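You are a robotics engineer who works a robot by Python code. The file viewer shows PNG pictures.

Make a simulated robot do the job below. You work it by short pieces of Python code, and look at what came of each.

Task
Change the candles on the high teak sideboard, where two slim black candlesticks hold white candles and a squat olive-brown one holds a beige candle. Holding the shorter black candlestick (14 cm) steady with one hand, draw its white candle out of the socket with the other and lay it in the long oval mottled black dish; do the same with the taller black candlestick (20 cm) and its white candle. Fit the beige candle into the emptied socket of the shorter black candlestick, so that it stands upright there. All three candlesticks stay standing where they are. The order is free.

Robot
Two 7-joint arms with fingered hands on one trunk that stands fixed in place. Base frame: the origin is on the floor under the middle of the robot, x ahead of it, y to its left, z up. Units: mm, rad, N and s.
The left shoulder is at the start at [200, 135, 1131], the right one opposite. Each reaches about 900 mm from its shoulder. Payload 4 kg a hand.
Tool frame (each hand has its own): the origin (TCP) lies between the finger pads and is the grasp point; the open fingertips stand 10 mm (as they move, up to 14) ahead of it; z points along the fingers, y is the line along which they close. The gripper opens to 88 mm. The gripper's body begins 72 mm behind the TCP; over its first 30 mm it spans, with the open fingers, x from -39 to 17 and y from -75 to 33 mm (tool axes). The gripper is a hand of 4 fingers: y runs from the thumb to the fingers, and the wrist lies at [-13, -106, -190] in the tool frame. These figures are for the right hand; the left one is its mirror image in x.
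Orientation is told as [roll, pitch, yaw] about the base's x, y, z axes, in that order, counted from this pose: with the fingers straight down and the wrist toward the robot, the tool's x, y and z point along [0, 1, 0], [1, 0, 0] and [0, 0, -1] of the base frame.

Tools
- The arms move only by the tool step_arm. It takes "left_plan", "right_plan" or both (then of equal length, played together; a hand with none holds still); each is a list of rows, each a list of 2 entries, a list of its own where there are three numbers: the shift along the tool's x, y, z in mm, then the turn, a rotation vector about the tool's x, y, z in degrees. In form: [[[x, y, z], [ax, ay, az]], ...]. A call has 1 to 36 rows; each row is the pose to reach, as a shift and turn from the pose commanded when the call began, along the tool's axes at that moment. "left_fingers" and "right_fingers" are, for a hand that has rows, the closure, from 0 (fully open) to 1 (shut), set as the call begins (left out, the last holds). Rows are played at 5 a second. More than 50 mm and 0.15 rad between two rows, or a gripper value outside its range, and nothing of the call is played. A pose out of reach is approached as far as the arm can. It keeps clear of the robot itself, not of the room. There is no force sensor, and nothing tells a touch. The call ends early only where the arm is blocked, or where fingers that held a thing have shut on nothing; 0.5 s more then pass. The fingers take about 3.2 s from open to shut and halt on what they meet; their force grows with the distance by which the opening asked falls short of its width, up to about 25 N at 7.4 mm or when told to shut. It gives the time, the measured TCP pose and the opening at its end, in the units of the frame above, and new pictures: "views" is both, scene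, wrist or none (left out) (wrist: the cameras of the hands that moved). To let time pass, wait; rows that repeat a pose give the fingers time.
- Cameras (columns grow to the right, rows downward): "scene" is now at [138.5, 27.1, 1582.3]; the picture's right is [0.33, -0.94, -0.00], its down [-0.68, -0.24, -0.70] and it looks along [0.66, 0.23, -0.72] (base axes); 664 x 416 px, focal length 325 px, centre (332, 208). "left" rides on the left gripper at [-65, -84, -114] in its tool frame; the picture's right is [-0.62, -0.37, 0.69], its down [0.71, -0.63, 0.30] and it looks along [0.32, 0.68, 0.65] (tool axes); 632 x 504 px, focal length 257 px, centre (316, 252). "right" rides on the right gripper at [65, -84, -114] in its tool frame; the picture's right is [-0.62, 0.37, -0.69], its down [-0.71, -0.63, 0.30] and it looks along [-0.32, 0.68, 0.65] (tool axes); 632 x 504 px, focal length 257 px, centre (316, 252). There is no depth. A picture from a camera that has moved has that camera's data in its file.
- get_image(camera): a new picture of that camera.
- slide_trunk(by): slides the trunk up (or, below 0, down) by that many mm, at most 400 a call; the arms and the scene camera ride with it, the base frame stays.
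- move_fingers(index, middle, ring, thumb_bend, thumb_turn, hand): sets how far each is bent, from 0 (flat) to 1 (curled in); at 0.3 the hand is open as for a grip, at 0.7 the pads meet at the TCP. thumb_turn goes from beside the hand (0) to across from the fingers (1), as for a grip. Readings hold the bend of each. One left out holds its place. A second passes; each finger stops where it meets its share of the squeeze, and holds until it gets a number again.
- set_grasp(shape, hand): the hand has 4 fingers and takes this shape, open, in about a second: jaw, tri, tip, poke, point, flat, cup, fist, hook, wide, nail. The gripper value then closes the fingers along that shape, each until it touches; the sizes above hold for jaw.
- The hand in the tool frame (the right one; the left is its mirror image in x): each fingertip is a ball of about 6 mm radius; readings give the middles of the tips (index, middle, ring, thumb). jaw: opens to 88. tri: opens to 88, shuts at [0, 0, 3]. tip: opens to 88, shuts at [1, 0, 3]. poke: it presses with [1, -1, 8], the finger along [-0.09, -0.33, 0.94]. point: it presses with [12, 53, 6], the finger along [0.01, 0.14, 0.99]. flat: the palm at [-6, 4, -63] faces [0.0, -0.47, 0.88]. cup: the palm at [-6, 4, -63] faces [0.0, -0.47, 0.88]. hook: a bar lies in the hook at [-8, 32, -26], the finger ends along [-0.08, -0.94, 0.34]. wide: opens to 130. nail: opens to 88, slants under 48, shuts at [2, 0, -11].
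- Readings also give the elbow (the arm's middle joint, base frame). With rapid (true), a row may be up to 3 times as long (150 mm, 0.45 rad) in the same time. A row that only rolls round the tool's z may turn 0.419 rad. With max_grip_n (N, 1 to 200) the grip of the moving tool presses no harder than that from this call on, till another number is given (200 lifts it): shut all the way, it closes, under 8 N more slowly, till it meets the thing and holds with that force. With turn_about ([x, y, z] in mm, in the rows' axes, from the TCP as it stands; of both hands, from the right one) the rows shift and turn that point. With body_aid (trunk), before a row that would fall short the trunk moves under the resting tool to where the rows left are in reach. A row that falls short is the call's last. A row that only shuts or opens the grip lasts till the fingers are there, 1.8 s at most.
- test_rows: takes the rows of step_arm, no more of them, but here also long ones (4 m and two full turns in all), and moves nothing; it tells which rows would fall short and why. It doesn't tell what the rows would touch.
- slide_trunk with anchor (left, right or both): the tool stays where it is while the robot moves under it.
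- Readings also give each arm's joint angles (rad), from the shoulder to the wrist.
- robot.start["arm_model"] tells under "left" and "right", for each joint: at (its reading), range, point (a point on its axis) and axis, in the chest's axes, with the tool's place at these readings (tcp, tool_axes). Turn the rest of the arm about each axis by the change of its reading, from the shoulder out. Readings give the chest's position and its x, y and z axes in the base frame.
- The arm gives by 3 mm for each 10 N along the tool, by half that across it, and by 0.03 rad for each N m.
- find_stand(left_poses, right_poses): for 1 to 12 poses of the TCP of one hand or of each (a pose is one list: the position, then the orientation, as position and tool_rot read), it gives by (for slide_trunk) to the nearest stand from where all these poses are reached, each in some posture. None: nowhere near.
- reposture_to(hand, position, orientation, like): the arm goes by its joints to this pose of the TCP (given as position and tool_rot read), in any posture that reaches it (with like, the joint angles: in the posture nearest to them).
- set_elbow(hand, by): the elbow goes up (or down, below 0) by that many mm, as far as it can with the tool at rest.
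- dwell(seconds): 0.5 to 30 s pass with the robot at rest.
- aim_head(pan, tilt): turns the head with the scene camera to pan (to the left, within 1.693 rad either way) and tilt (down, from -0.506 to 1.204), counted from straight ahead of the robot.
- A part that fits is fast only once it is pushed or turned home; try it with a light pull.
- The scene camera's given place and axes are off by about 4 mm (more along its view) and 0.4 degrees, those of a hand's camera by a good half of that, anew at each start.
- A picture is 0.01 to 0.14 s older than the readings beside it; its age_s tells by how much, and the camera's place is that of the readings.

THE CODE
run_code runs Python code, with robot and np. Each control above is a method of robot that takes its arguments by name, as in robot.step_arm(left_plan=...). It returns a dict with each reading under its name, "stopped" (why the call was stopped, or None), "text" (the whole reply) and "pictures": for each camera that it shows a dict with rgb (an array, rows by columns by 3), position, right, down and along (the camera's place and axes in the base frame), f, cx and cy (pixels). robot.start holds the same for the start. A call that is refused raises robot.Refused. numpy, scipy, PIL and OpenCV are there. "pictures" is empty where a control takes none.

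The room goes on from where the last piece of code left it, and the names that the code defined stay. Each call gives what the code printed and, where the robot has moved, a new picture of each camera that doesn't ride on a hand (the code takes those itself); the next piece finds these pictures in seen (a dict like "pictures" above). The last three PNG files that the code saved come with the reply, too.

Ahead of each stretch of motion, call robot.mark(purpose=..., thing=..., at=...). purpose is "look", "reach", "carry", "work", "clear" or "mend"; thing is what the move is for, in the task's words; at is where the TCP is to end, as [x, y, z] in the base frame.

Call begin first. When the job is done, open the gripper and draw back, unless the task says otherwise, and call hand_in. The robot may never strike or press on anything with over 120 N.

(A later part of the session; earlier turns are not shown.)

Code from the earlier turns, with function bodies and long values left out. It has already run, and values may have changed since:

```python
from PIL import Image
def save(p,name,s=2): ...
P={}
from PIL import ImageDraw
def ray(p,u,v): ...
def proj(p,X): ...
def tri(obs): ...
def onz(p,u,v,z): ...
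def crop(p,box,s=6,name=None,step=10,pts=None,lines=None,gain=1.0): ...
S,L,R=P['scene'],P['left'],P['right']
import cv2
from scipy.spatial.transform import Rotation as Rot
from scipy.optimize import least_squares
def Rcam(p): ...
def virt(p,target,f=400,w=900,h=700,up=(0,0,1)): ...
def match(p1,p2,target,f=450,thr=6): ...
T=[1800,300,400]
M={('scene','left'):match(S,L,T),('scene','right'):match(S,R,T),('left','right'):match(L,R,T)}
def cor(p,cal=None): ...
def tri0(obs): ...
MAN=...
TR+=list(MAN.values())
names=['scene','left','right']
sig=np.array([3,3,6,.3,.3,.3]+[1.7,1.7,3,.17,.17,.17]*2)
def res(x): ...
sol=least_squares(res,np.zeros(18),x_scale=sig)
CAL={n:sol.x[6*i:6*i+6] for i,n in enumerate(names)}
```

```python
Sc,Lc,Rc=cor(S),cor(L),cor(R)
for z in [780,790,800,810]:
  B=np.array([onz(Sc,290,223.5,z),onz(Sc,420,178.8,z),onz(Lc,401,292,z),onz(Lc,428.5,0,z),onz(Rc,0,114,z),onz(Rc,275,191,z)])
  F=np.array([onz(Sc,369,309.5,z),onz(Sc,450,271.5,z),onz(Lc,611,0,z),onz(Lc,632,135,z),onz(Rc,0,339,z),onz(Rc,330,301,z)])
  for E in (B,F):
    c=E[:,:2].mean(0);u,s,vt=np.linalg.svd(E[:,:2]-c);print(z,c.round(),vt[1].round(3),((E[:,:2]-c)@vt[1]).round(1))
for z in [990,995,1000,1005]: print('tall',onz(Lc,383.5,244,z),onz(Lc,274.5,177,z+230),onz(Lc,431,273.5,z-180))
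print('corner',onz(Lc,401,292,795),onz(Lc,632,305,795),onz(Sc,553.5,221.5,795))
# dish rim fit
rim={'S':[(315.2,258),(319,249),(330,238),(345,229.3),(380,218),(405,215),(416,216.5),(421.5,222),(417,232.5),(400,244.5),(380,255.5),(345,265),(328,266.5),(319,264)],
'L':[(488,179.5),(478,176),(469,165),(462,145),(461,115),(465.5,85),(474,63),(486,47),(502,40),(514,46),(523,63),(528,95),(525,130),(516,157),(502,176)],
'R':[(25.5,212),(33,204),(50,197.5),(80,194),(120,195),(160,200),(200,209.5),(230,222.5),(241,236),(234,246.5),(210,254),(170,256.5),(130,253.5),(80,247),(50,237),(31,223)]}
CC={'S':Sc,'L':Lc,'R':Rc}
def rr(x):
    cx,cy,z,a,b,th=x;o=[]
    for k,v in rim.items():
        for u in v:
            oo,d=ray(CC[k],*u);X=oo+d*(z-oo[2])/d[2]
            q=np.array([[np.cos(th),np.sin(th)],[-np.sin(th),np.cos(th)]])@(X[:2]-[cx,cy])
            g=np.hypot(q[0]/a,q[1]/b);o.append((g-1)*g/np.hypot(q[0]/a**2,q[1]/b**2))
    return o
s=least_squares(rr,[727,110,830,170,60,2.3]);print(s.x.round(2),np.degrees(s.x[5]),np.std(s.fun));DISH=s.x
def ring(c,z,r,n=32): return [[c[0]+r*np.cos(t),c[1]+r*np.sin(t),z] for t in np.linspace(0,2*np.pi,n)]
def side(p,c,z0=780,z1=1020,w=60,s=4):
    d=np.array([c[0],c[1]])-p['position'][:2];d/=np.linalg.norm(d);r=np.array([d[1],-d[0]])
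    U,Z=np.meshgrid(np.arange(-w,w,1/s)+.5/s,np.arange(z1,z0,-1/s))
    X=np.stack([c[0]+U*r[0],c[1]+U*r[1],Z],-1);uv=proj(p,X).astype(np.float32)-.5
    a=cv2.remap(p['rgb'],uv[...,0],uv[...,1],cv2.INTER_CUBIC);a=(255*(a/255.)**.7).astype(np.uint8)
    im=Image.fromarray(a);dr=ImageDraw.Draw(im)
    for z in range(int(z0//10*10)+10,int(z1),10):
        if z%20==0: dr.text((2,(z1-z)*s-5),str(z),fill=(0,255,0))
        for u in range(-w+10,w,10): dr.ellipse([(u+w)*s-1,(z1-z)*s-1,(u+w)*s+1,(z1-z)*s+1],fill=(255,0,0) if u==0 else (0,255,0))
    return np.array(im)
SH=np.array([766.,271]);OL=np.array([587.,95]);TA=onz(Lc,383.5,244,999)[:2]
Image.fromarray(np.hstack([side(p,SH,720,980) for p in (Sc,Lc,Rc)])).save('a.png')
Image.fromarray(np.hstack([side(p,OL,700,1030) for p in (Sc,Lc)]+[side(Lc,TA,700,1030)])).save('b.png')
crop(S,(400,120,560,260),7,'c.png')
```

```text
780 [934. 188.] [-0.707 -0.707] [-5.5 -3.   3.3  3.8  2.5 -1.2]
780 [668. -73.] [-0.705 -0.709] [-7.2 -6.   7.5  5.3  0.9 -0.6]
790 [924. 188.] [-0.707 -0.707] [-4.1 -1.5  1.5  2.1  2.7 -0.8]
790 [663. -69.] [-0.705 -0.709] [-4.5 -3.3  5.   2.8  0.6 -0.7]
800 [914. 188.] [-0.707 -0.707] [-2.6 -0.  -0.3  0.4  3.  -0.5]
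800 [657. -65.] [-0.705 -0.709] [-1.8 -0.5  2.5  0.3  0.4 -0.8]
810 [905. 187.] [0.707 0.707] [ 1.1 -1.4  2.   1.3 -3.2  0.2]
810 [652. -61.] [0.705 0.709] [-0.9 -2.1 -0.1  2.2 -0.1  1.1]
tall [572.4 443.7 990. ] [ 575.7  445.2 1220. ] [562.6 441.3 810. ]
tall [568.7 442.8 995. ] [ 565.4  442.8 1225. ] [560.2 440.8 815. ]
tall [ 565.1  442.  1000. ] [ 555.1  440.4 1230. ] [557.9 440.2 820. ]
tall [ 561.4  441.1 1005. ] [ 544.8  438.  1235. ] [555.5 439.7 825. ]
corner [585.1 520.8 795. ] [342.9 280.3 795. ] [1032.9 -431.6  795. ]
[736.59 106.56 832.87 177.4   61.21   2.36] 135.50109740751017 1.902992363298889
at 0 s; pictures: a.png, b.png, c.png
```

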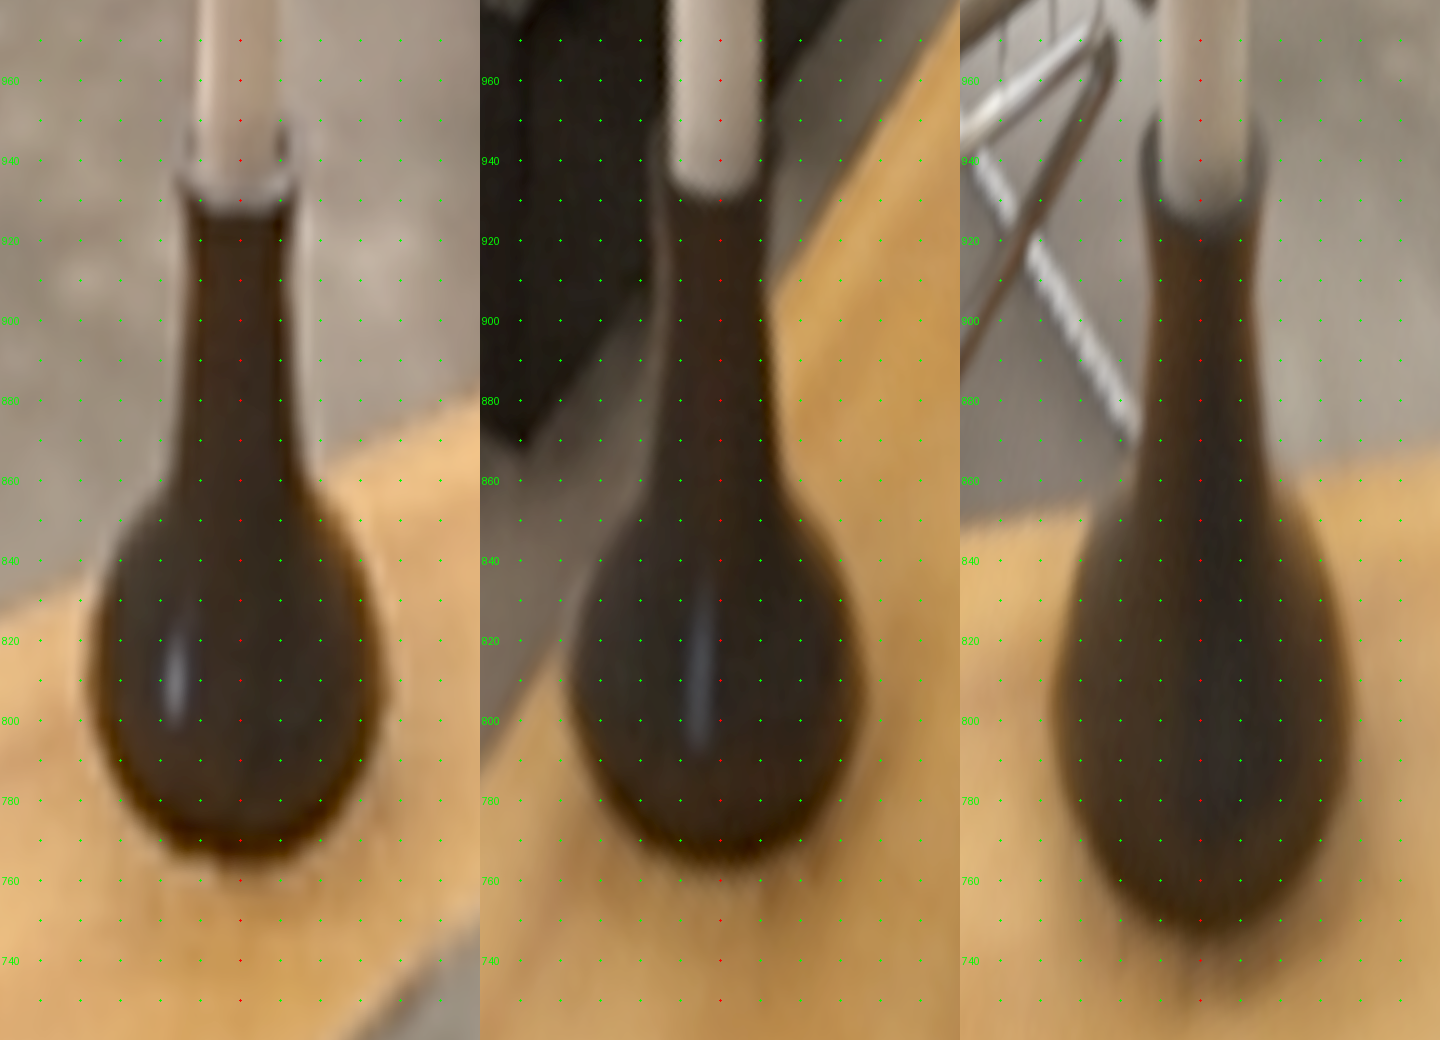

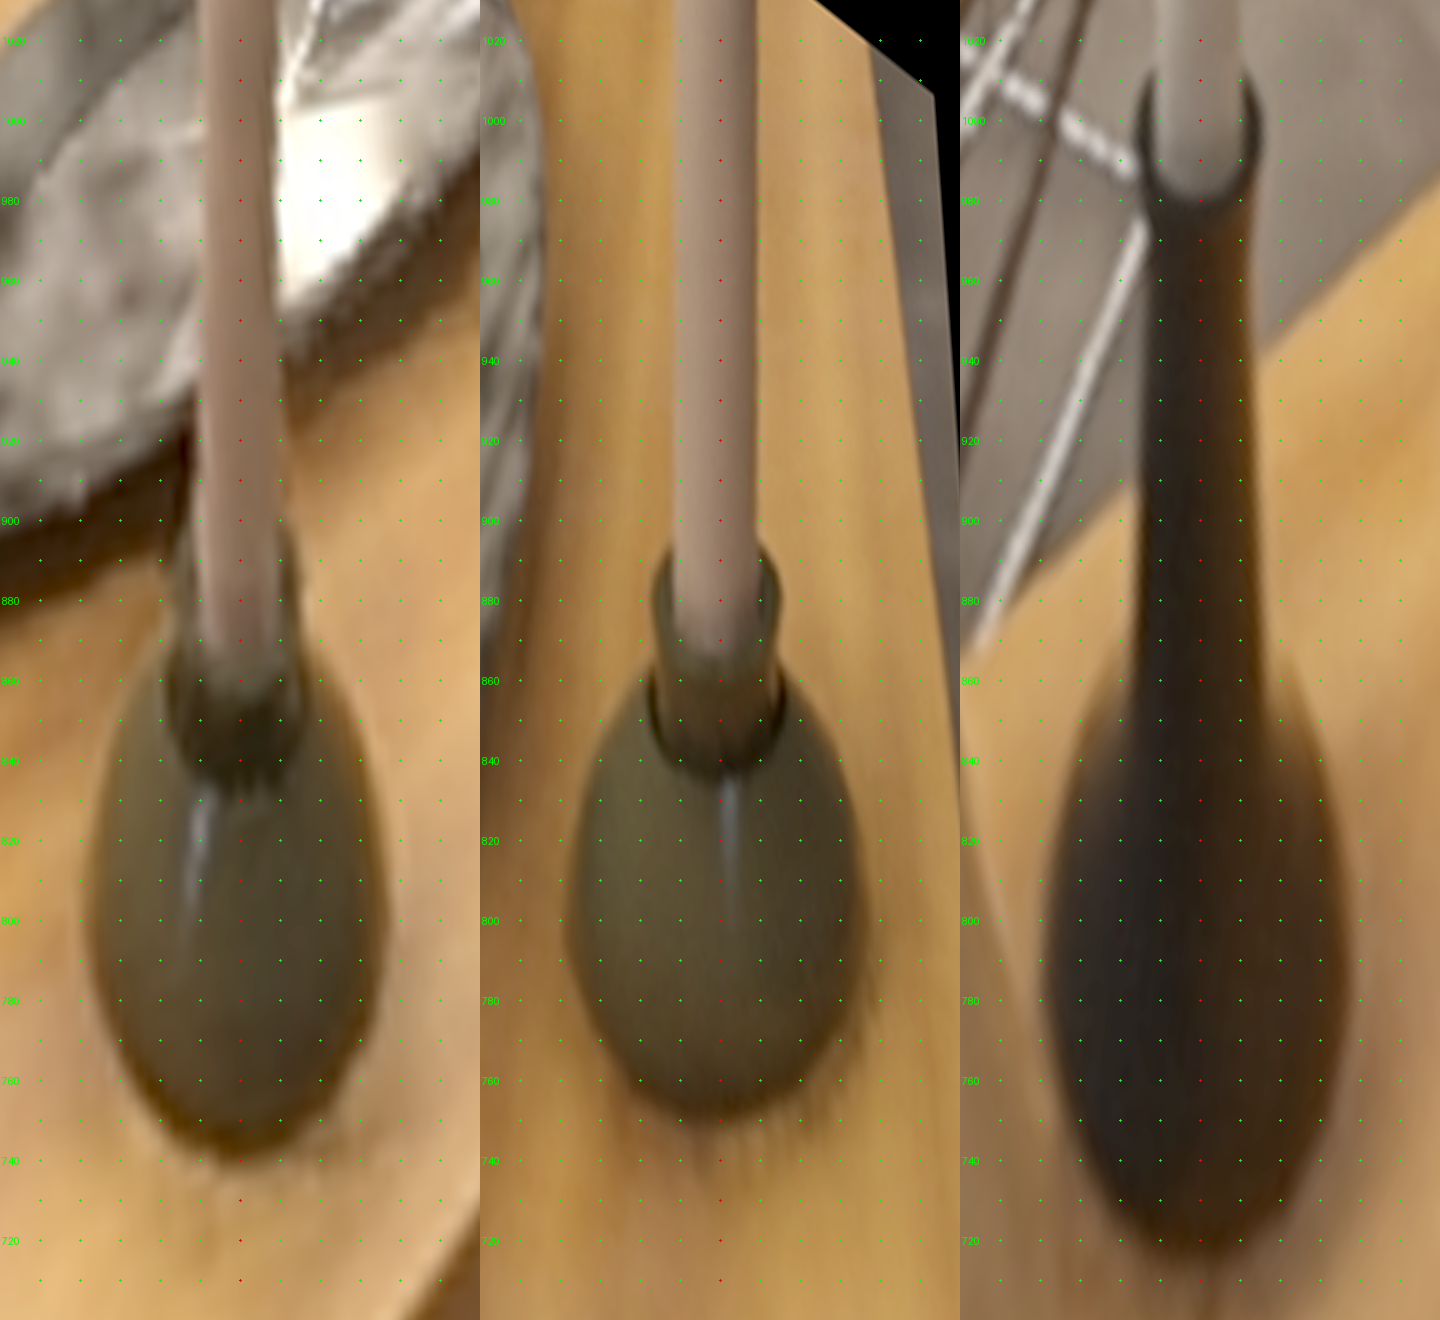

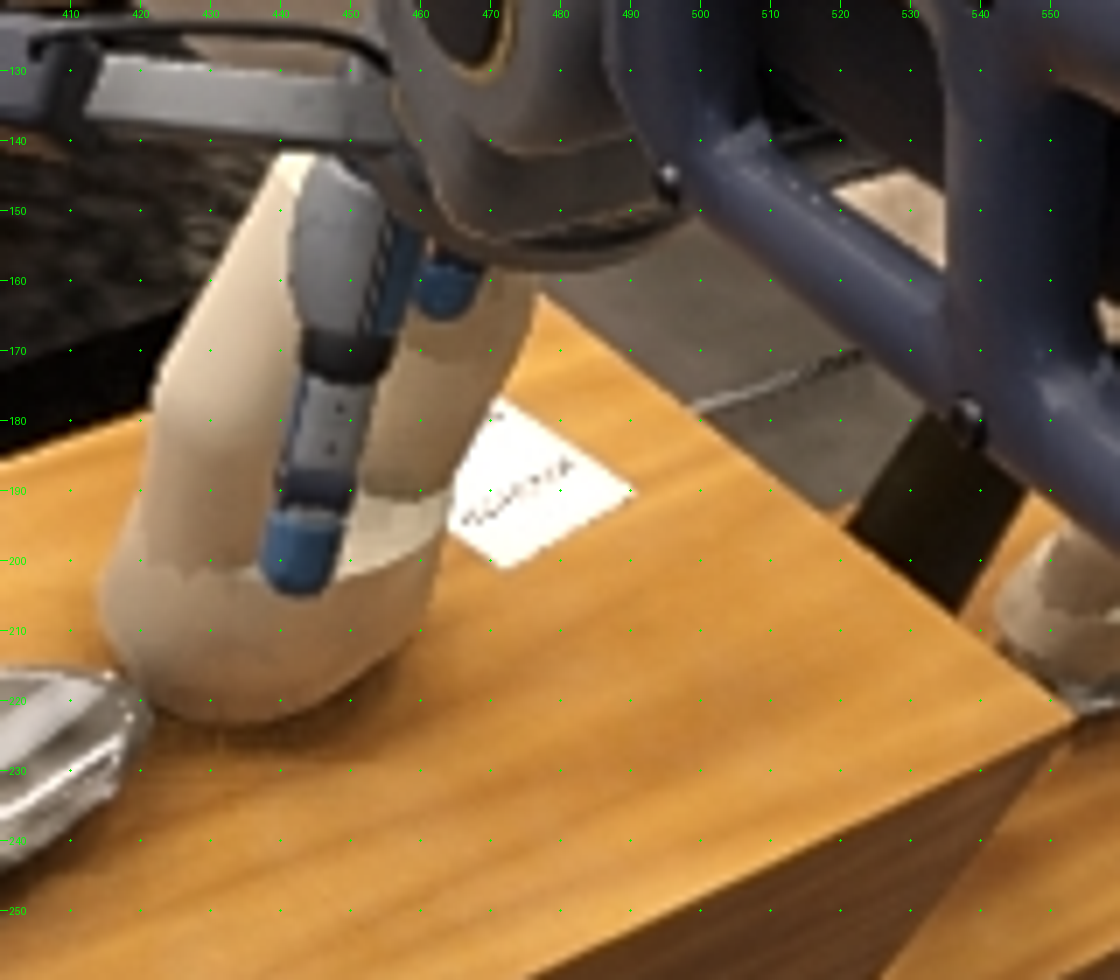

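```python
from scipy.interpolate import PchipInterpolator, CubicSpline
from scipy.spatial.transform import Slerp, RotationSpline
print('vase',tri([(Sc,440,142),(Rc,317,177)]),onz(Sc,440,210,810),onz(Rc,341,196,1070),onz(Rc,323,190,1070))
print('lamp',tri([(Sc,556,50),(Rc,360,212)]))
AM=robot.start['arm_model']
R0=np.array([[0,1,0],[1,0,0],[0,0,-1.]]).T
ST=dict(robot.start)
def upd(r):
    for k,v in r.items():
        if k not in('pictures','text'): ST[k]=v
    return r
def pose(h,st=None):
    st=st or ST
    return np.array(st[h+'_position'],float),Rot.from_euler('xyz',st[h+'_tool_rot']).as_matrix()@R0
def rodr(a,t):
    K=np.array([[0,-a[2],a[1]],[a[2],0,-a[0]],[-a[1],a[0],0]]);return np.eye(3)+np.sin(t)*K+(1-np.cos(t))*K@K
def fk(h,q,chest=None):
    m=AM[h];Rm=np.array(ST['chest axes']).T;t=np.array(chest if chest is not None else ST['chest position'],float);pts=[];axs=[]
    for i in range(7):
        p=np.array(m['point'][i]);a=np.array(m['axis'][i]);a=a/np.linalg.norm(a)
        pts.append(Rm@p+t);axs.append(Rm@a)
        Ri=rodr(a,q[i]-m['at'][i]);t=t+Rm@(p-Ri@p);Rm=Rm@Ri
    return Rm@m['tcp']+t,Rm@np.array(m['tool_axes']).T,np.array(pts),np.array(axs)
def ik(h,q,p,Rm,chest=None,n=30):
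    q=np.array(q,float);rg=np.array(AM[h]['range'])
    for it in range(n):
        t,Rt,pts,axs=fk(h,q,chest)
        e=np.r_[(p-t)/1000,0.3*Rot.from_matrix(Rm@Rt.T).as_rotvec()]
        if np.linalg.norm(e)<2e-4: break
        J=np.vstack([np.cross(axs,(t-pts)/1000).T,0.3*axs.T])
        dq=J.T@np.linalg.solve(J@J.T+1e-4*np.eye(6),e);dq*=min(1,0.2/abs(dq).max())
        q=np.clip(q+dq,rg[:,0]+.03,rg[:,1]-.03)
    return q,np.linalg.norm(e)*1000
def ori(h,head,pitch=0,tilt=0):
    a=np.radians(head);z=np.array([np.cos(a),np.sin(a),0]);up=np.array([0,0,1.]);b=np.radians(pitch)
    z2=z*np.cos(b)-up*np.sin(b);u2=up*np.cos(b)+z*np.sin(b)
    x=u2 if h=='right' else -u2
    return np.stack([x,np.cross(z2,x),z2],1)@rodr([1,0,0],np.radians(tilt))
HS=[((5,49,2),7),((-23,50,0),7),((0,-50,1),8),((5,50,-28),11),((-26,50,-28),11),((0,-42,-30),12),((0,-30,-60),20),((5,30,-58),14),((-25,30,-58),14),((-10,5,-80),30),((-10,-40,-90),35),((-13,-55,-122),42),((-13,-80,-156),45),((-13,-106,-190),55),((69,-92,-122),22),((35,-80,-130),15)]
def spheres(h,q,candle=None,chest=None):
    t,Rm,pts,axs=fk(h,q,chest);sg=np.array([1 if h=='right' else -1,1,1]);o=[]
    for i,(c,r) in enumerate(HS): o.append((t+Rm@(sg*c),r,'fing' if i<8 else 'cam' if i>12 else 'hand'))
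    for s in np.linspace(0,1,9):
        o.append((pts[3]+(pts[5]-pts[3])*s,68 if s==0 else 50,'fore'));o.append((pts[1]+(pts[3]-pts[1])*s,60,'upper'))
    if candle:
        for s in np.linspace(candle[0],candle[1],14): o.append((t+Rm[:,0]*s,11,'candle'))
    return o
TA=np.array([566.,442]);VA=np.array([925.,-85])
OBS={'tall':(TA,800,985,16),'tallb':(TA,810,815,38),'tallc':(TA,1000,1225,11),'short':(SH,800,925,16),'shortb':(SH,810,815,38),'shortc':(SH,940,1165,11),'olive':(OL,800,865,17),'oliveb':(OL,810,820,38),'beige':(OL,880,1105,11),'vase':(VA,800,1020,85)}
def clear(sp,skip=()):
    out={}
    for c,r,nm in sp:
        for k,(xy,z0,z1,ro) in OBS.items():
            if k in skip: continue
            d=np.linalg.norm(c-[xy[0],xy[1],np.clip(c[2],z0,z1)])-r-ro
            if d<out.get(k,(1e9,))[0]: out[k]=(round(d),nm)
        s=(c[0]+c[1])/2**.5;a=(c[0]-c[1])/2**.5
        d=np.linalg.norm([max(418-s,0,s-780),max(44-a,0),max(c[2]-800,0)])-r
        if d<out.get('top',(1e9,))[0]: out['top']=(round(d),nm)
    return out
def path(keys,n=None,vmax=32,wmax=0.11,ease=True):
    ps=np.array([k[0] for k in keys],float);Rs=Rot.from_matrix([k[1] for k in keys])
    seg=[max(np.linalg.norm(ps[i+1]-ps[i])/vmax,(Rs[i].inv()*Rs[i+1]).magnitude()/wmax,1e-3) for i in range(len(ps)-1)]
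    T=np.r_[0,np.cumsum(seg)]
    fp=PchipInterpolator(T,ps);mid=Rs[len(ps)//2]
    fr=PchipInterpolator(T,(mid.inv()*Rs).as_rotvec())
    n=n or int(np.ceil(T[-1]*1.15))+1
    u=np.arange(1,n+1)/n
    if ease:
        v=np.minimum(1,np.minimum((np.arange(n)+.7)/2.5,(n-np.arange(n)-.3)/3.));u=np.cumsum(v)/v.sum()
    return [(fp(x*T[-1]),(mid*Rot.from_rotvec(fr(x*T[-1]))).as_matrix()) for x in u]
def sim(paths,q0=None,candle=None,skip=(),every=3,chest=None,lim=70):
    q={h:np.array((q0 or {}).get(h,ST[h+'_joint angles'])) for h in('left','right')}
    n=max(len(v) for v in paths.values())
    best={}
    for i in range(n):
        sp={}
        for h in q:
            e=0;dq=0
            if h in paths:
                qn,e=ik(h,q[h],*paths[h][i],chest);dq=abs(qn-q[h]).max();q[h]=qn
            sp[h]=spheres(h,q[h],candle if h=='right' else None,chest)
            if h in paths:
                c=clear(sp[h],skip)
                for k,v in c.items():
                    if v[0]<best.get((h,k),(lim,))[0]: best[(h,k)]=(*v,i)
                if (n-1-i)%every==0: print(i,h[0],paths[h][i][0].round(),'q',q[h].round(2),'el',fk(h,q[h],chest)[2][3].round(),'err %.0f dq %.2f'%(e,dq))
        d=min((np.linalg.norm(a[0]-b[0])-a[1]-b[1],a[2],b[2]) for a in sp['left'] for b in sp['right'])
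        if d[0]<best.get('self',(1e9,))[0]: best['self']=(round(d[0]),*d[1:],i)
    print('  clear',best)
    return q
def V(xy,z): return np.array([xy[0],xy[1],z],float)
def off(k,d): return (k[0]+k[1]@np.array(d,float),k[1])
def up(k,dz): return (k[0]+[0,0,dz],k[1])
DC=DISH[:2];DA=np.array([np.cos(DISH[5]),np.sin(DISH[5])]);DN=np.array([DA[1],-DA[0]])
Lt=(V(TA,940),ori('left',-30,5));Rt=(V(TA,1070),ori('right',90))
pl=path([pose('left'),up(off(Lt,[0,0,-95]),50),off(Lt,[0,0,-55])],24);pr=path([pose('right'),(np.array([560,200,1180.]),ori('right',90,45)),off(Rt,[0,0,-55])],24)
q=sim({'left':pl,'right':pr},every=6)
q=sim({'left':path([pl[-1],Lt],4),'right':path([pr[-1],Rt],4)},q,every=6)
Rd=(V(DC-40*DA,820),ori('right',135.5,90,5))
print('carry');q=sim({'right':path([Rt,up(Rt,60),(np.array([620,270,1130.]),ori('right',115,55)),(V(DC-30*DA,1040),Rd[1]),up(Rd,120),Rd])},q,candle=(-90,160),skip=['tallc'],every=4)
Ls=(V(SH,905),ori('left',-25,8));Rs=(V(SH,1012),ori('right',118))
print('short');q=sim({'left':path([Lt,off(Lt,[0,0,-50]),(np.array([545,370,925.]),ori('left',-10,8)),(np.array([630,320,915.]),ori('left',-15,8)),off(Ls,[0,0,-50]),Ls],22),'right':path([Rd,up(Rd,50),off(Rs,[0,0,-70]),Rs],22)},q,skip=['tallc'],every=5)
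print('lay2');q=sim({'right':path([Rs,up(Rs,55),(np.array([770,150,1030.]),ori('right',128,45)),up(Rd,90),Rd])},q,candle=(-90,160),skip=['tallc','shortc'],every=5)
Lo=(V(OL,868),ori('left',-80,25));Ro=(V(OL,975),ori('right',105))
print('olive');q=sim({'left':path([Ls,off(Ls,[0,0,-50]),off(Lo,[0,0,-70]),Lo],22),'right':path([Rd,up(Rd,60),(np.array([710,10,950.]),ori('right',120,45)),off(Ro,[0,0,-70]),Ro],22)},q,skip=['tallc','shortc'],every=5)
```

```text
vase (array([ 907.8,  -13.1, 1084. ]), [array([-0.3,  1. ]), array([ 1.1, -0.9])]) [946.8 -75.9 810. ] [ 954.5  -82.4 1070. ] [ 913.1  -41.9 1070. ]
lamp (array([ 226.7,   68.1, 1529.1]), [array([-266.2,   57.2]), array([-52.3, -38.1])])
5 l [ 396.  472. 1200.] q [ 1.34  0.21 -0.2   1.99  1.11  1.36 -1.43] el [ 218.  243. 1475.] err 0 dq 0.08
5 r [ 560.   84. 1223.] q [-0.29 -0.15  0.19  2.13 -0.02  0.43  0.63] el [ 180. -133. 1492.] err 0 dq 0.07
11 l [ 424.  486. 1128.] q [ 1.41  0.49 -0.16  2.16  1.53  1.44 -1.39] el [ 227.  334. 1432.] err 0 dq 0.06
11 r [ 560.  201. 1179.] q [-0.76  0.05 -0.11  2.24  2.48  0.16 -1.52] el [ 243. -100. 1488.] err 0 dq 0.69
17 l [ 466.  489. 1035.] q [ 1.39  0.8  -0.05  2.21  1.82  1.49 -1.51] el [ 248.  416. 1353.] err 0 dq 0.05
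17 r [ 562.  309. 1123.] q [-1.3   0.51 -0.61  2.23  2.83  0.87 -1.37] el [ 273.   54. 1430.] err 15 dq 0.15
23 l [519. 469. 945.] q [ 1.31  1.07  0.03  2.13  1.98  1.5  -1.69] el [ 287.  458. 1270.] err 0 dq 0.02
23 r [ 566.  387. 1070.] q [-0.62  0.85  0.34  2.03  2.83  1.26 -1.81] el [ 431.   47. 1341.] err 87 dq 0.41
  clear {'self': (49, 'upper', 'fore', 20), ('right', 'tallc'): (11, 'fing', 23), ('right', 'tall'): (43, 'fing', 22), ('left', 'tall'): (49, 'fing', 23), ('left', 'tallc'): (69, 'fing', 22)}
3 l [566. 442. 940.] q [ 1.23  1.09  0.11  2.15  2.11  1.47 -1.75] el [ 317.  450. 1264.] err 0 dq 0.02
3 r [ 566.  442. 1070.] q [-0.13  1.63  1.41  1.84  2.83  1.06 -2.97] el [ 552.  -53. 1104.] err 45 dq 0.13
  clear {('left', 'tall'): (24, 'fing', 3), ('left', 'tallc'): (54, 'fing', 3), ('right', 'tall'): (66, 'fing', 0), ('right', 'tallc'): (11, 'fing', 1), ('right', 'beige'): (17, 'fore', 3), 'self': (77, 'cam', 'hand', 3), ('left', 'tallb'): (68, 'fing', 3)}
carry
2 r [ 566.  442. 1130.] q [-0.12  1.5   1.46  1.88  2.83  1.07 -2.97] el [ 552.  -55. 1153.] err 95 dq 0.05
6 r [ 576.  406. 1130.] q [-0.31  0.77  0.75  1.95  2.83  0.8  -2.21] el [ 449.  -30. 1371.] err 95 dq 0.59
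10 r [ 600.  324. 1130.] q [-0.34  0.49  0.43  1.9   2.27  0.28 -1.57] el [ 381.  -54. 1433.] err 0 dq 0.26
14 r [ 637.  239. 1127.] q [ 0.33  0.86  1.36  1.78  1.95 -0.53 -2.  ] el [ 475. -190. 1360.] err 0 dq 0.19
18 r [ 718.  132. 1088.] q [ 0.42  1.01  1.4   1.62  1.97 -0.81 -2.64] el [ 497. -227. 1316.] err 0 dq 0.13
22 r [ 761.   83. 1020.] q [ 0.43  1.12  1.3   1.56  1.87 -0.79 -2.84] el [ 514. -240. 1277.] err 0 dq 0.03
26 r [765.  79. 898.] q [ 0.38  1.27  1.12  1.58  1.65 -0.61 -2.72] el [ 536. -233. 1221.] err 0 dq 0.06
30 r [765.  79. 820.] q [ 0.33  1.39  1.01  1.53  1.5  -0.51 -2.63] el [ 548. -222. 1176.] err 0 dq 0.01
  clear {('right', 'tall'): (6, 'candle', 0), ('right', 'beige'): (17, 'fore', 0), 'self': (65, 'fing', 'candle', 0), ('right', 'shortc'): (53, 'fing', 15), ('right', 'vase'): (43, 'candle', 24), ('right', 'top'): (7, 'fing', 30), ('right', 'oliveb'): (64, 'candle', 29)}
short
1 l [543. 457. 943.] q [ 1.27  1.08  0.07  2.14  2.04  1.48 -1.72] el [ 302.  454. 1268.] err 0 dq 0.05
1 r [765.  79. 852.] q [ 0.35  1.34  1.05  1.56  1.56 -0.54 -2.66] el [ 544. -227. 1196.] err 0 dq 0.05
6 l [535. 403. 932.] q [ 1.25  1.15  0.18  2.43  2.4   1.67 -2.06] el [ 315.  458. 1246.] err 0 dq 0.16
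6 r [771.  90. 933.] q [ 0.46  1.39  1.3   1.47  1.95 -0.68 -2.93] el [ 535. -260. 1185.] err 0 dq 0.10
11 l [600. 332. 917.] q [ 1.08  1.27  0.39  2.43  2.69  1.76 -2.23] el [ 379.  441. 1204.] err 0 dq 0.04
11 r [787. 129. 986.] q [ 0.45  1.81  1.78  1.22  2.16 -0.88 -2.97] el [ 532. -255. 1051.] err 0 dq 0.06
16 l [698. 300. 913.] q [ 0.95  1.25  0.48  2.2   2.71  1.48 -2.18] el [ 419.  411. 1213.] err 0 dq 0.06
16 r [ 798.  190. 1011.] q [ 0.3   2.02  1.98  1.1   2.39 -0.76 -2.96] el [ 525. -202.  986.] err 0 dq 0.03
21 l [766. 271. 905.] q [ 0.83  1.29  0.54  2.02  2.81  1.38 -2.19] el [ 454.  384. 1198.] err 0 dq 0.01
21 r [ 766.  271. 1012.] q [ 0.2   2.03  1.92  1.18  2.4  -0.57 -2.92] el [ 529. -167.  982.] err 0 dq 0.02
  clear {('left', 'tall'): (-5, 'fing', 6), ('right', 'beige'): (44, 'cam', 0), ('right', 'top'): (16, 'fing', 0), 'self': (69, 'cam', 'fing', 21), ('left', 'tallb'): (45, 'fing', 10), ('right', 'vase'): (-10, 'cam', 13), ('left', 'short'): (23, 'fing', 21), ('left', 'shortb'): (39, 'fing', 21), ('left', 'shortc'): (37, 'fing', 21), ('right', 'shortc'): (29, 'fing', 21), ('left', 'top'): (64, 'cam', 20), ('right', 'short'): (57, 'fing', 21)}
lay2
3 r [ 766.  267. 1066.] q [ 0.24  1.91  1.88  1.24  2.39 -0.54 -2.8 ] el [ 542. -181. 1020.] err 0 dq 0.01
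8 r [ 769.  185. 1045.] q [ 0.39  1.67  1.72  1.27  2.24 -0.77 -2.83] el [ 546. -236. 1098.] err 0 dq 0.05
13 r [ 769.  118. 1003.] q [ 0.45  1.46  1.53  1.39  1.99 -0.85 -2.88] el [ 538. -258. 1170.] err 0 dq 0.07
18 r [765.  79. 920.] q [ 0.43  1.33  1.26  1.58  1.6  -0.74 -2.73] el [ 535. -249. 1204.] err 0 dq 0.07
23 r [765.  79. 820.] q [ 0.38  1.48  1.13  1.53  1.41 -0.62 -2.65] el [ 547. -237. 1148.] err 0 dq 0.01
  clear {('right', 'short'): (-20, 'candle', 0), ('right', 'shortb'): (68, 'candle', 0), 'self': (12, 'cam', 'candle', 16), ('right', 'vase'): (43, 'candle', 18), ('right', 'beige'): (44, 'cam', 18), ('right', 'top'): (7, 'fing', 23), ('right', 'oliveb'): (64, 'candle', 22)}
olive
1 l [747. 282. 909.] q [ 0.87  1.27  0.52  2.07  2.77  1.4  -2.18] el [ 442.  393. 1205.] err 0 dq 0.04
1 r [765.  79. 855.] q [ 0.4   1.42  1.17  1.56  1.48 -0.66 -2.67] el [ 543. -242. 1170.] err 0 dq 0.04
6 l [669. 279. 911.] q [ 0.97  1.2   0.39  2.26  2.51  1.42 -2.17] el [ 409.  414. 1228.] err 0 dq 0.09
6 r [746.  43. 927.] q [ 0.63  1.43  1.36  1.65  1.79 -0.68 -2.79] el [ 511. -316. 1173.] err 0 dq 0.08
11 l [606. 229. 907.] q [ 0.96  1.08  0.22  2.29  1.99  1.22 -2.09] el [ 398.  404. 1269.] err 0 dq 0.09
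11 r [697.  10. 956.] q [ 0.94  1.71  1.5   1.8   2.09 -0.61 -2.8 ] el [ 441. -400. 1076.] err 0 dq 0.06
16 l [576. 162. 898.] q [ 0.85  1.03  0.2   2.31  1.81  1.09 -2.09] el [ 423.  376. 1283.] err 0 dq 0.03
16 r [622.  21. 974.] q [ 1.21  2.03  1.39  2.08  2.3  -0.33 -2.82] el [ 348. -421.  965.] err 2 dq 0.10
21 l [587.  95. 868.] q [ 0.72  1.16  0.27  2.33  2.04  1.11 -2.28] el [ 465.  356. 1241.] err 0 dq 0.02
21 r [587.  95. 975.] q [ 1.06  1.96  1.25  2.21  2.34  0.03 -2.84] el [ 392. -404.  983.] err 0 dq 0.04
  clear {('left', 'short'): (26, 'fing', 0), ('left', 'shortb'): (40, 'fing', 0), ('left', 'top'): (40, 'fing', 21), ('right', 'beige'): (29, 'fing', 21), ('right', 'top'): (17, 'fing', 0), 'self': (52, 'fing', 'fing', 21), ('right', 'vase'): (61, 'hand', 8), ('left', 'olive'): (23, 'fing', 21), ('left', 'oliveb'): (13, 'fing', 21), ('left', 'beige'): (27, 'fing', 21)}
at 0 s; pictures: none, as the robot has not moved
```

```python
OBS['vase']=(np.array([922.,-38]),800,1040,52);OBS['vase2']=(np.array([975.,-100]),800,1040,52)
def ik_sw(h,k,sw,chest=None):
    # posture with given swivel (0 = elbow up, + = outward)
    p,Rm=k;sg=1 if h=='right' else -1
    sh=fk(h,AM[h]['at'],chest)[2][1];w=p+Rm@[-13*sg,-106,-190]
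    d=np.linalg.norm(w-sh);u=(w-sh)/d;a=(362.5**2-322**2+d*d)/(2*d);r=np.sqrt(max(362.5**2-a*a,0))
    e1=np.array([0,0,1.])-u[2]*u;e1/=np.linalg.norm(e1);e2=np.cross(u,e1)*sg
    el=sh+a*u+r*(np.cos(np.radians(sw))*e1+np.sin(np.radians(sw))*e2)
    v=el-sh;q0=np.array([-sg*np.arctan2(v[1],v[0]),np.arccos(v[2]/362.5),0,1.8,0,0,0])
    s=least_squares(lambda x:np.r_[fk(h,np.r_[x,0,0,0],chest)[2][3]-el,fk(h,np.r_[x,0,0,0],chest)[2][5]-w],q0[:4])
    out=[]
    for seed in ([0,.8,0],[0,-.8,0],[2,.8,-2],[2,-.8,-2],[-2,.8,2],[-2,-.8,2]):
        s2=least_squares(lambda x:Rot.from_matrix(Rm@fk(h,np.r_[s.x,x],chest)[1].T).as_rotvec(),seed)
        x=(s2.x+np.pi)%(2*np.pi)-np.pi
        if s2.cost<1e-5 and not any(np.allclose(x,o,atol=.02) for o in out): out.append(x)
    return s.x,sorted(out,key=lambda x:-x[1]),el
np.set_printoptions(suppress=True,linewidth=200)
for nm,k in [('Rt90',Rt),('Rt70',(Rt[0],ori('right',70))),('Rd',Rd),('Rs',Rs),('Ro',Ro)]:
    for sw in (-20,0,20,45,70):
        a,w,el=ik_sw('right',k,sw)
        c=clear([s for s in spheres('right',np.r_[a,w[0]]) if s[2]!='fing'])
        print(nm,sw,a.round(2),[x.round(2) for x in w],el.round(),c['beige'],c['vase'])
def rows(h,pth,base=None):
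    p0,Rm=base or pose(h)
    return [[(Rm.T@(p-p0)).round(2).tolist(),np.degrees(Rot.from_matrix(Rm.T@Rk).as_rotvec()).round(3).tolist()] for p,Rk in pth]
print(robot.test_rows(left_plan=rows('left',pl),right_plan=rows('right',pr))['text'])
```

```text
Rt90 -20 [-1.3   0.93 -0.43  1.84] [array([-3.03,  1.12, -1.27]), array([ 0.12, -1.12,  1.87])] [ 296.  160. 1318.] (136, 'cam') (439, 'cam')
Rt90 0 [-0.98  0.88 -0.    1.84] [array([-3.08,  1.14, -1.6 ]), array([ 0.06, -1.14,  1.55])] [ 367.  114. 1333.] (134, 'fore') (439, 'cam')
Rt90 20 [-0.65  0.93  0.43  1.84] [array([ 3.14,  1.15, -1.91]), array([-0.  , -1.15,  1.23])] [ 436.   65. 1318.] (108, 'fore') (430, 'fore')
Rt90 45 [-0.35  1.13  0.88  1.84] [array([ 3.06,  1.14, -2.31]), array([-0.08, -1.14,  0.83])] [ 506.    8. 1261.] (61, 'fore') (354, 'fore')
Rt90 70 [-0.18  1.42  1.22  1.84] [array([ 3.  ,  1.1 , -2.72]), array([-0.14, -1.1 ,  0.43])] [ 546.  -36. 1172.] (20, 'fore') (279, 'fore')
Rt70 -20 [-1.45  0.95 -0.43  1.79] [array([-2.45,  1.01, -1.57]), array([ 0.7 , -1.01,  1.57])] [ 252.  174. 1313.] (210, 'cam') (472, 'hand')
Rt70 0 [-1.14  0.89 -0.    1.79] [array([-2.53,  1.19, -1.83]), array([ 0.61, -1.19,  1.31])] [ 328.  141. 1327.] (202, 'fore') (471, 'hand')
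Rt70 20 [-0.82  0.95  0.43  1.79] [array([-2.65,  1.34, -2.08]), array([ 0.49, -1.34,  1.06])] [ 401.  104. 1313.] (168, 'fore') (471, 'hand')
Rt70 45 [-0.53  1.14  0.88  1.79] [array([-2.85,  1.47, -2.42]), array([ 0.29, -1.47,  0.72])] [ 478.   60. 1258.] (105, 'fore') (384, 'fore')
Rt70 70 [-0.36  1.42  1.22  1.79] [array([-3.08,  1.53, -2.77]), array([ 0.06, -1.53,  0.37])] [ 523.   24. 1171.] (37, 'fore') (305, 'fore')
Rd -20 [-0.52  1.11 -0.38  1.53] [array([ 1.66,  0.53, -1.87]), array([-1.49, -0.53,  1.27])] [ 500.   21. 1260.] (29, 'fore') (100, 'hand')
Rd 0 [-0.27  1.07  0.    1.53] [array([ 1.38,  0.27, -1.83]), array([-1.76, -0.27,  1.31])] [ 521.  -47. 1272.] (44, 'cam') (100, 'hand')
Rd 20 [-0.02  1.11  0.38  1.53] [array([-0.02,  0.08, -0.66]), array([ 3.12, -0.08,  2.48])] [ 537. -116. 1260.] (44, 'cam') (100, 'hand')
Rd 45 [0.24 1.27 0.81 1.53] [array([-1.48,  0.34,  0.51]), array([ 1.67, -0.34, -2.63])] [ 548. -192. 1213.] (44, 'cam') (100, 'hand')
Rd 70 [0.39 1.51 1.17 1.53] [array([-1.75,  0.66,  0.48]), array([ 1.39, -0.66, -2.66])] [ 546. -242. 1139.] (44, 'cam') (100, 'hand')
Rs -20 [-0.51  1.27 -0.36  1.18] [array([ 2.2 ,  1.44, -0.8 ]), array([-0.94, -1.44,  2.34])] [ 515.   28. 1204.] (4, 'fore') (78, 'cam')
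Rs 0 [-0.32  1.24  0.    1.18] [array([ 1.94,  1.26, -0.9 ]), array([-1.2 , -1.26,  2.24])] [ 534.  -23. 1214.] (38, 'fore') (78, 'cam')
Rs 20 [-0.13  1.27  0.36  1.18] [array([ 1.68,  1.06, -0.96]), array([-1.46, -1.06,  2.19])] [ 549.  -75. 1204.] (65, 'fore') (78, 'cam')
Rs 45 [0.06 1.39 0.78 1.18] [array([ 1.31,  0.81, -0.93]), array([-1.83, -0.81,  2.21])] [ 560. -132. 1169.] (88, 'fore') (78, 'cam')
Rs 70 [0.19 1.58 1.16 1.18] [array([ 0.8 ,  0.58, -0.74]), array([-2.34, -0.58,  2.4 ])] [ 560. -171. 1112.] (97, 'fore') (78, 'cam')
Ro -20 [-0.39  1.08 -0.35  2.21] [array([ 2.17,  1.89, -1.49]), array([-0.97, -1.89,  1.65])] [ 514.  -20. 1269.] (39, 'hand') (233, 'hand')
Ro 0 [-0.06  1.03  0.    2.21] [array([ 2.01,  1.61, -1.66]), array([-1.13, -1.61,  1.48])] [ 527. -116. 1284.] (39, 'hand') (233, 'hand')
Ro 20 [0.28 1.08 0.35 2.21] [array([ 1.9 ,  1.31, -1.78]), array([-1.25, -1.31,  1.36])] [ 525. -214. 1269.] (39, 'hand') (233, 'hand')
Ro 45 [0.62 1.27 0.72 2.21] [array([ 1.79,  0.92, -1.9 ]), array([-1.35, -0.92,  1.24])] [ 501. -320. 1209.] (39, 'hand') (233, 'hand')
Ro 70 [0.86 1.55 1.   2.21] [array([ 1.72,  0.52, -2.01]), array([-1.43, -0.52,  1.13])] [ 459. -388. 1116.] (39, 'hand') (233, 'hand')
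left hand would fall short: row 21 (row 21: the arm would meet the other arm; short by 12.0 mm and 0.0 rad; another posture of the arm reaches the last pose; with body_aid the robot looks for a place from which the rows are in reach)
left fingertips at the last pose, as now bent (base frame): [[545.0, 511.0, 951.0], [545.0, 512.0, 937.0], [542.0, 514.0, 924.0], [494.0, 426.0, 946.0]]
right fingertips at the last pose, as now bent (base frame): [[613.0, 389.0, 1076.0], [614.0, 390.0, 1062.0], [614.0, 387.0, 1048.0], [514.0, 388.0, 1071.0]]
at 0 s; pictures: scene
```

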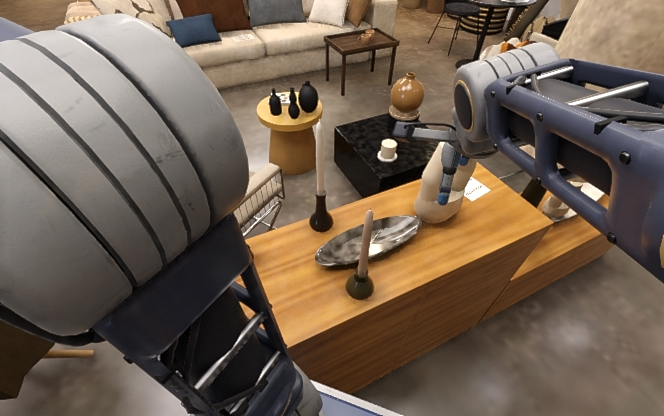

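```python
def test(pl=None,pr=None):
    kw={}
    if pl: kw['left_plan']=rows('left',pl)
    if pr: kw['right_plan']=rows('right',pr)
    return ' | '.join(l for l in robot.test_rows(**kw)['text'].split('\n') if 'fingertips' not in l)
print(test(pl=pl));print(test(pr=pr))
for hl,hr in [(-30,100),(-45,100),(-45,110),(-30,110)]:
    Lt=(V(TA,940),ori('left',hl,5));Rt=(V(TA,1075),ori('right',hr))
    pl=path([pose('left'),up(off(Lt,[0,0,-100]),50),off(Lt,[0,0,-60])],24);pr=path([pose('right'),(np.array([585,200,1185.]),ori('right',(90+hr)/2,45)),off(Rt,[0,0,-60])],24)
    print(hl,hr,test(pl,pr))
    q=sim({'left':pl,'right':pr},every=8)
```

```text
every row is in reach
right hand would fall short: row 16 (row 16: the arm would meet the other arm; short by 20.0 mm and 0.07 rad; another posture of the arm reaches the last pose; with body_aid the robot looks for a place from which the rows are in reach)
-30 100 every row is in reach
7 l [ 403.  480. 1179.] q [ 1.37  0.3  -0.2   2.04  1.26  1.4  -1.39] el [ 220.  275. 1463.] err 0 dq 0.07
7 r [ 581.  125. 1213.] q [-0.39 -0.04  0.1   2.11  0.34  0.3   0.32] el [ 218. -124. 1492.] err 0 dq 0.16
15 l [ 448.  491. 1068.] q [ 1.41  0.7  -0.09  2.21  1.73  1.48 -1.45] el [ 238.  392. 1383.] err 0 dq 0.05
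15 r [ 584.  273. 1149.] q [-0.57  0.33  0.08  2.16  2.58  0.58 -1.55] el [ 325.  -50. 1459.] err 0 dq 0.10
23 l [514. 472. 945.] q [ 1.32  1.07  0.03  2.12  1.96  1.5  -1.68] el [ 284.  458. 1270.] err 0 dq 0.02
23 r [ 576.  383. 1075.] q [-0.65  0.83  0.18  1.96  2.79  1.19 -1.58] el [ 427.   47. 1346.] err 0 dq 0.02
  clear {'self': (113, 'upper', 'upper', 23), ('right', 'beige'): (30, 'cam', 19), ('left', 'tall'): (52, 'fing', 23), ('right', 'tallc'): (58, 'fing', 23)}
-45 100 every row is in reach
7 l [ 411.  495. 1174.] q [ 1.36  0.41 -0.16  1.86  1.15  1.49 -1.32] el [ 230.  309. 1447.] err 0 dq 0.06
7 r [ 581.  125. 1213.] q [-0.39 -0.04  0.1   2.11  0.34  0.3   0.32] el [ 218. -124. 1492.] err 0 dq 0.16
15 l [ 464.  512. 1064.] q [ 1.4   0.8  -0.06  1.93  1.52  1.52 -1.28] el [ 247.  415. 1355.] err 0 dq 0.05
15 r [ 584.  273. 1149.] q [-0.57  0.33  0.08  2.16  2.58  0.58 -1.55] el [ 325.  -50. 1459.] err 0 dq 0.10
23 l [524. 484. 945.] q [ 1.32  1.1   0.03  1.88  1.68  1.46 -1.47] el [ 285.  463. 1259.] err 0 dq 0.01
23 r [ 576.  383. 1075.] q [-0.65  0.83  0.18  1.96  2.79  1.19 -1.58] el [ 427.   47. 1346.] err 0 dq 0.02
  clear {'self': (113, 'upper', 'upper', 23), ('right', 'beige'): (30, 'cam', 19), ('left', 'tall'): (52, 'fing', 23), ('right', 'tallc'): (58, 'fing', 23)}
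-45 110 every row is in reach
7 l [ 411.  495. 1174.] q [ 1.36  0.41 -0.16  1.86  1.15  1.49 -1.32] el [ 230.  309. 1447.] err 0 dq 0.06
7 r [ 580.  125. 1213.] q [-0.43 -0.04  0.04  2.1   0.5   0.33  0.11] el [ 221. -124. 1492.] err 0 dq 0.20
15 l [ 464.  512. 1064.] q [ 1.4   0.8  -0.06  1.93  1.52  1.52 -1.28] el [ 247.  415. 1355.] err 0 dq 0.05
15 r [ 586.  275. 1149.] q [-0.51  0.36  0.09  2.11  2.31  0.63 -1.39] el [ 339.  -53. 1454.] err 0 dq 0.09
23 l [524. 484. 945.] q [ 1.32  1.1   0.03  1.88  1.68  1.46 -1.47] el [ 285.  463. 1259.] err 0 dq 0.01
23 r [ 587.  386. 1075.] q [-0.56  0.88  0.21  1.84  2.5   1.13 -1.45] el [ 450.   30. 1333.] err 0 dq 0.02
  clear {'self': (121, 'upper', 'upper', 23), ('right', 'beige'): (-2, 'cam', 19), ('left', 'tall'): (52, 'fing', 23), ('right', 'tallc'): (58, 'fing', 23)}
-30 110 every row is in reach
7 l [ 403.  480. 1179.] q [ 1.37  0.3  -0.2   2.04  1.26  1.4  -1.39] el [ 220.  275. 1463.] err 0 dq 0.07
7 r [ 580.  125. 1213.] q [-0.43 -0.04  0.04  2.1   0.5   0.33  0.11] el [ 221. -124. 1492.] err 0 dq 0.20
15 l [ 448.  491. 1068.] q [ 1.41  0.7  -0.09  2.21  1.73  1.48 -1.45] el [ 238.  392. 1383.] err 0 dq 0.05
15 r [ 586.  275. 1149.] q [-0.51  0.36  0.09  2.11  2.31  0.63 -1.39] el [ 339.  -53. 1454.] err 0 dq 0.09
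23 l [514. 472. 945.] q [ 1.32  1.07  0.03  2.12  1.96  1.5  -1.68] el [ 284.  458. 1270.] err 0 dq 0.02
23 r [ 587.  386. 1075.] q [-0.56  0.88  0.21  1.84  2.5   1.13 -1.45] el [ 450.   30. 1333.] err 0 dq 0.02
  clear {'self': (121, 'upper', 'upper', 23), ('right', 'beige'): (-2, 'cam', 19), ('left', 'tall'): (52, 'fing', 23), ('right', 'tallc'): (58, 'fing', 23)}
at 0 s; pictures: scene
```

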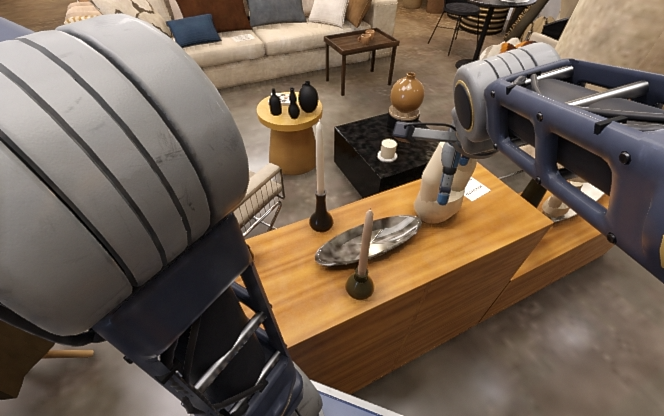

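```python
Lt=(V(TA,935),ori('left',-30,5));Rt=(V(TA,1062),ori('right',100))
Rpre=(off(Rt,[0,0,-55])[0]+[0,0,18],ori('right',99,10))
Lpre=off(Lt,[0,0,-58])
kl=[pose('left'),up(off(Lt,[0,0,-100]),50),Lpre];kr=[pose('right'),(np.array([575,235,1185.]),ori('right',94,48)),Rpre]
pl=path(kl,22);pr=path(kr,22)
print(test(pl,pr))
q=sim({'left':pl,'right':pr},every=8)
print(test(pl+[Lt]*6,pr+[Rt,up(Rt,60),(np.array([620,270,1130.]),ori('right',115,55)),(V(DC-30*DA,1040),Rd[1]),up(Rd,120),Rd]))
def steps(h,pth,base=None):
    a=[base or pose(h)]+list(pth)
    return max(np.linalg.norm(a[i+1][0]-a[i][0]) for i in range(len(pth))),max(Rot.from_matrix(a[i][1].T@a[i+1][1]).magnitude() for i in range(len(pth)))
print(steps('left',pl),steps('right',pr))
```

```text
every row is in reach
5 l [ 397.  475. 1192.] q [ 1.35  0.24 -0.2   2.    1.15  1.37 -1.42] el [ 219.  254. 1472.] err 0 dq 0.09
5 r [ 569.   99. 1231.] q [-0.27 -0.1   0.25  2.05 -0.12  0.5   0.69] el [ 196. -126. 1492.] err 0 dq 0.06
13 l [ 443.  491. 1073.] q [ 1.42  0.68 -0.1   2.21  1.7   1.48 -1.45] el [ 235.  387. 1388.] err 0 dq 0.06
13 r [ 575.  268. 1170.] q [ 0.04  0.31  0.87  2.1   0.38 -0.2   0.49] el [ 332. -112. 1466.] err 0 dq 0.11
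21 l [516. 471. 940.] q [ 1.32  1.09  0.03  2.12  1.97  1.5  -1.69] el [ 285.  460. 1265.] err 0 dq 0.02
21 r [ 576.  388. 1080.] q [-0.06  1.11  1.06  1.97 -0.14 -0.82  0.62] el [ 528.  -84. 1275.] err 0 dq 0.03
  clear {'self': (135, 'fing', 'fing', 21), ('right', 'beige'): (31, 'fore', 21), ('left', 'tall'): (51, 'fing', 21), ('right', 'tallc'): (54, 'fing', 21)}
every row is in reach
(np.float64(27.597418831319956), 0.17745668011213275) (np.float64(24.629896986468587), 0.08375509343756)
at 0 s; pictures: scene
```

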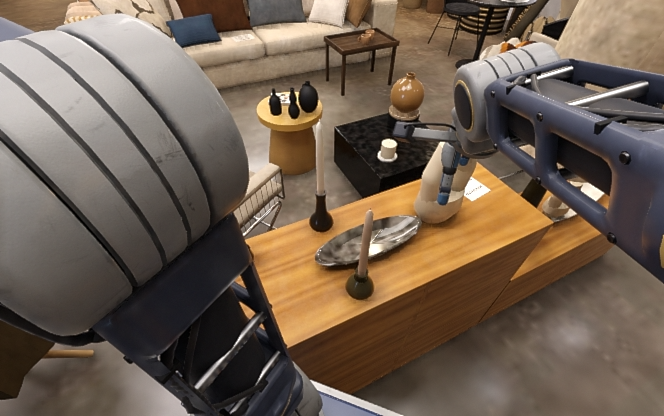

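```python
PICS=[]
def grab(r):
    d={}
    for c,p in r['pictures'].items():
        p['name']=c;p['st']={k:v for k,v in r.items() if k not in('pictures','text')};d[c]=p
    if d: PICS.append(d)
    return d
def show(r):
    for h in('left','right'):
        print(h,r[h+'_position'],r[h+'_tool_rot'],'gap',r[h+'_finger_gap'],'q',r[h+'_joint angles'],'el',r[h+'_elbow'],'tips',r[h+'_fingertips'])
    print('t',r['time_s'],'stopped',r['stopped'],'chest',r['chest position'])
def go(pl=None,pr=None,views='both',base=None,**kw):
    for h,pp in(('left',pl),('right',pr)):
        if pp:
            b=(base or {}).get(h)
            s=steps(h,pp,b);assert s[0]<50 and s[1]<0.15,(h,s)
            kw[h+'_plan']=rows(h,pp,b)
    if views: kw['views']=views
    r=upd(robot.step_arm(**kw));show(r)
    for h,pp in(('left',pl),('right',pr)):
        if pp:
            p,Rm=pose(h);print(h,'miss',(p-pp[-1][0]).round(1),np.degrees(Rot.from_matrix(Rm@pp[-1][1].T).as_rotvec()).round(2))
    extra=[l for l in r['text'].split('\n') if not l.startswith(('left_','right_','time_s','trunk travel','chest','head pan'))]
    if extra: print(extra)
    return grab(r)
L1=(off(Lt,[0,0,-85])[0]+[0,0,25],ori('left',-30,10));R1=(np.array([577,325,1135.]),ori('right',98,28))
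pl=path([pose('left'),L1],22);pr=path([pose('right'),(np.array([572,170,1212.]),ori('right',94,58)),R1],22)
t=test(pl,pr);print(t,steps('left',pl),steps('right',pr))
assert t=='every row is in reach'
robot.mark(purpose='reach',thing='taller black candlestick and its white candle',at=Rt[0].tolist())
d=go(pl,pr,left_fingers=0.15,right_fingers=0.2)
save(d['left'],'a.png');save(d['right'],'b.png')
```

```text
every row is in reach (np.float64(14.738332101228945), 0.08609620741985165) (np.float64(19.040909170825223), 0.05778625646981099)
left [493.3, 484.2, 968.6] [-1.4, -0.001, 1.047] gap 75.8 q [1.415, 0.956, 0.059, 2.164, 1.887, 1.384, -1.672] el [248.4, 447.1, 1306.8] tips [[-5.7, 42.8, 3.5], [9.5, 44.3, 3.3], [23.1, 43.7, 0.6], [0.1, -44.3, 3.1]]
right [574.4, 323.2, 1134.0] [1.08, -0.002, 0.139] gap 70.1 q [-0.696, 0.408, 0.061, 2.084, 2.721, 0.56, -1.641] el [334.0, -21.4, 1447.9] tips [[5.5, 41.0, 3.7], [-9.3, 40.9, 2.9], [-22.8, 41.9, -0.4], [0.2, -42.4, 2.8]]
t 6.0 stopped None chest [200.9, 0.8, 1129.5]
left miss [ 0.6 -0.1  1.2] [-0.06 -0.21 -0.01]
right miss [-2.6 -1.8 -1. ] [-0.1  -0.13 -0.04]
["left joints allow a turn about the tool's z of: [3.316, -4.014]", "right joints allow a turn about the tool's z of: [5.585, -2.443]"]
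at 6 s; pictures: scene, a.png, b.png
```

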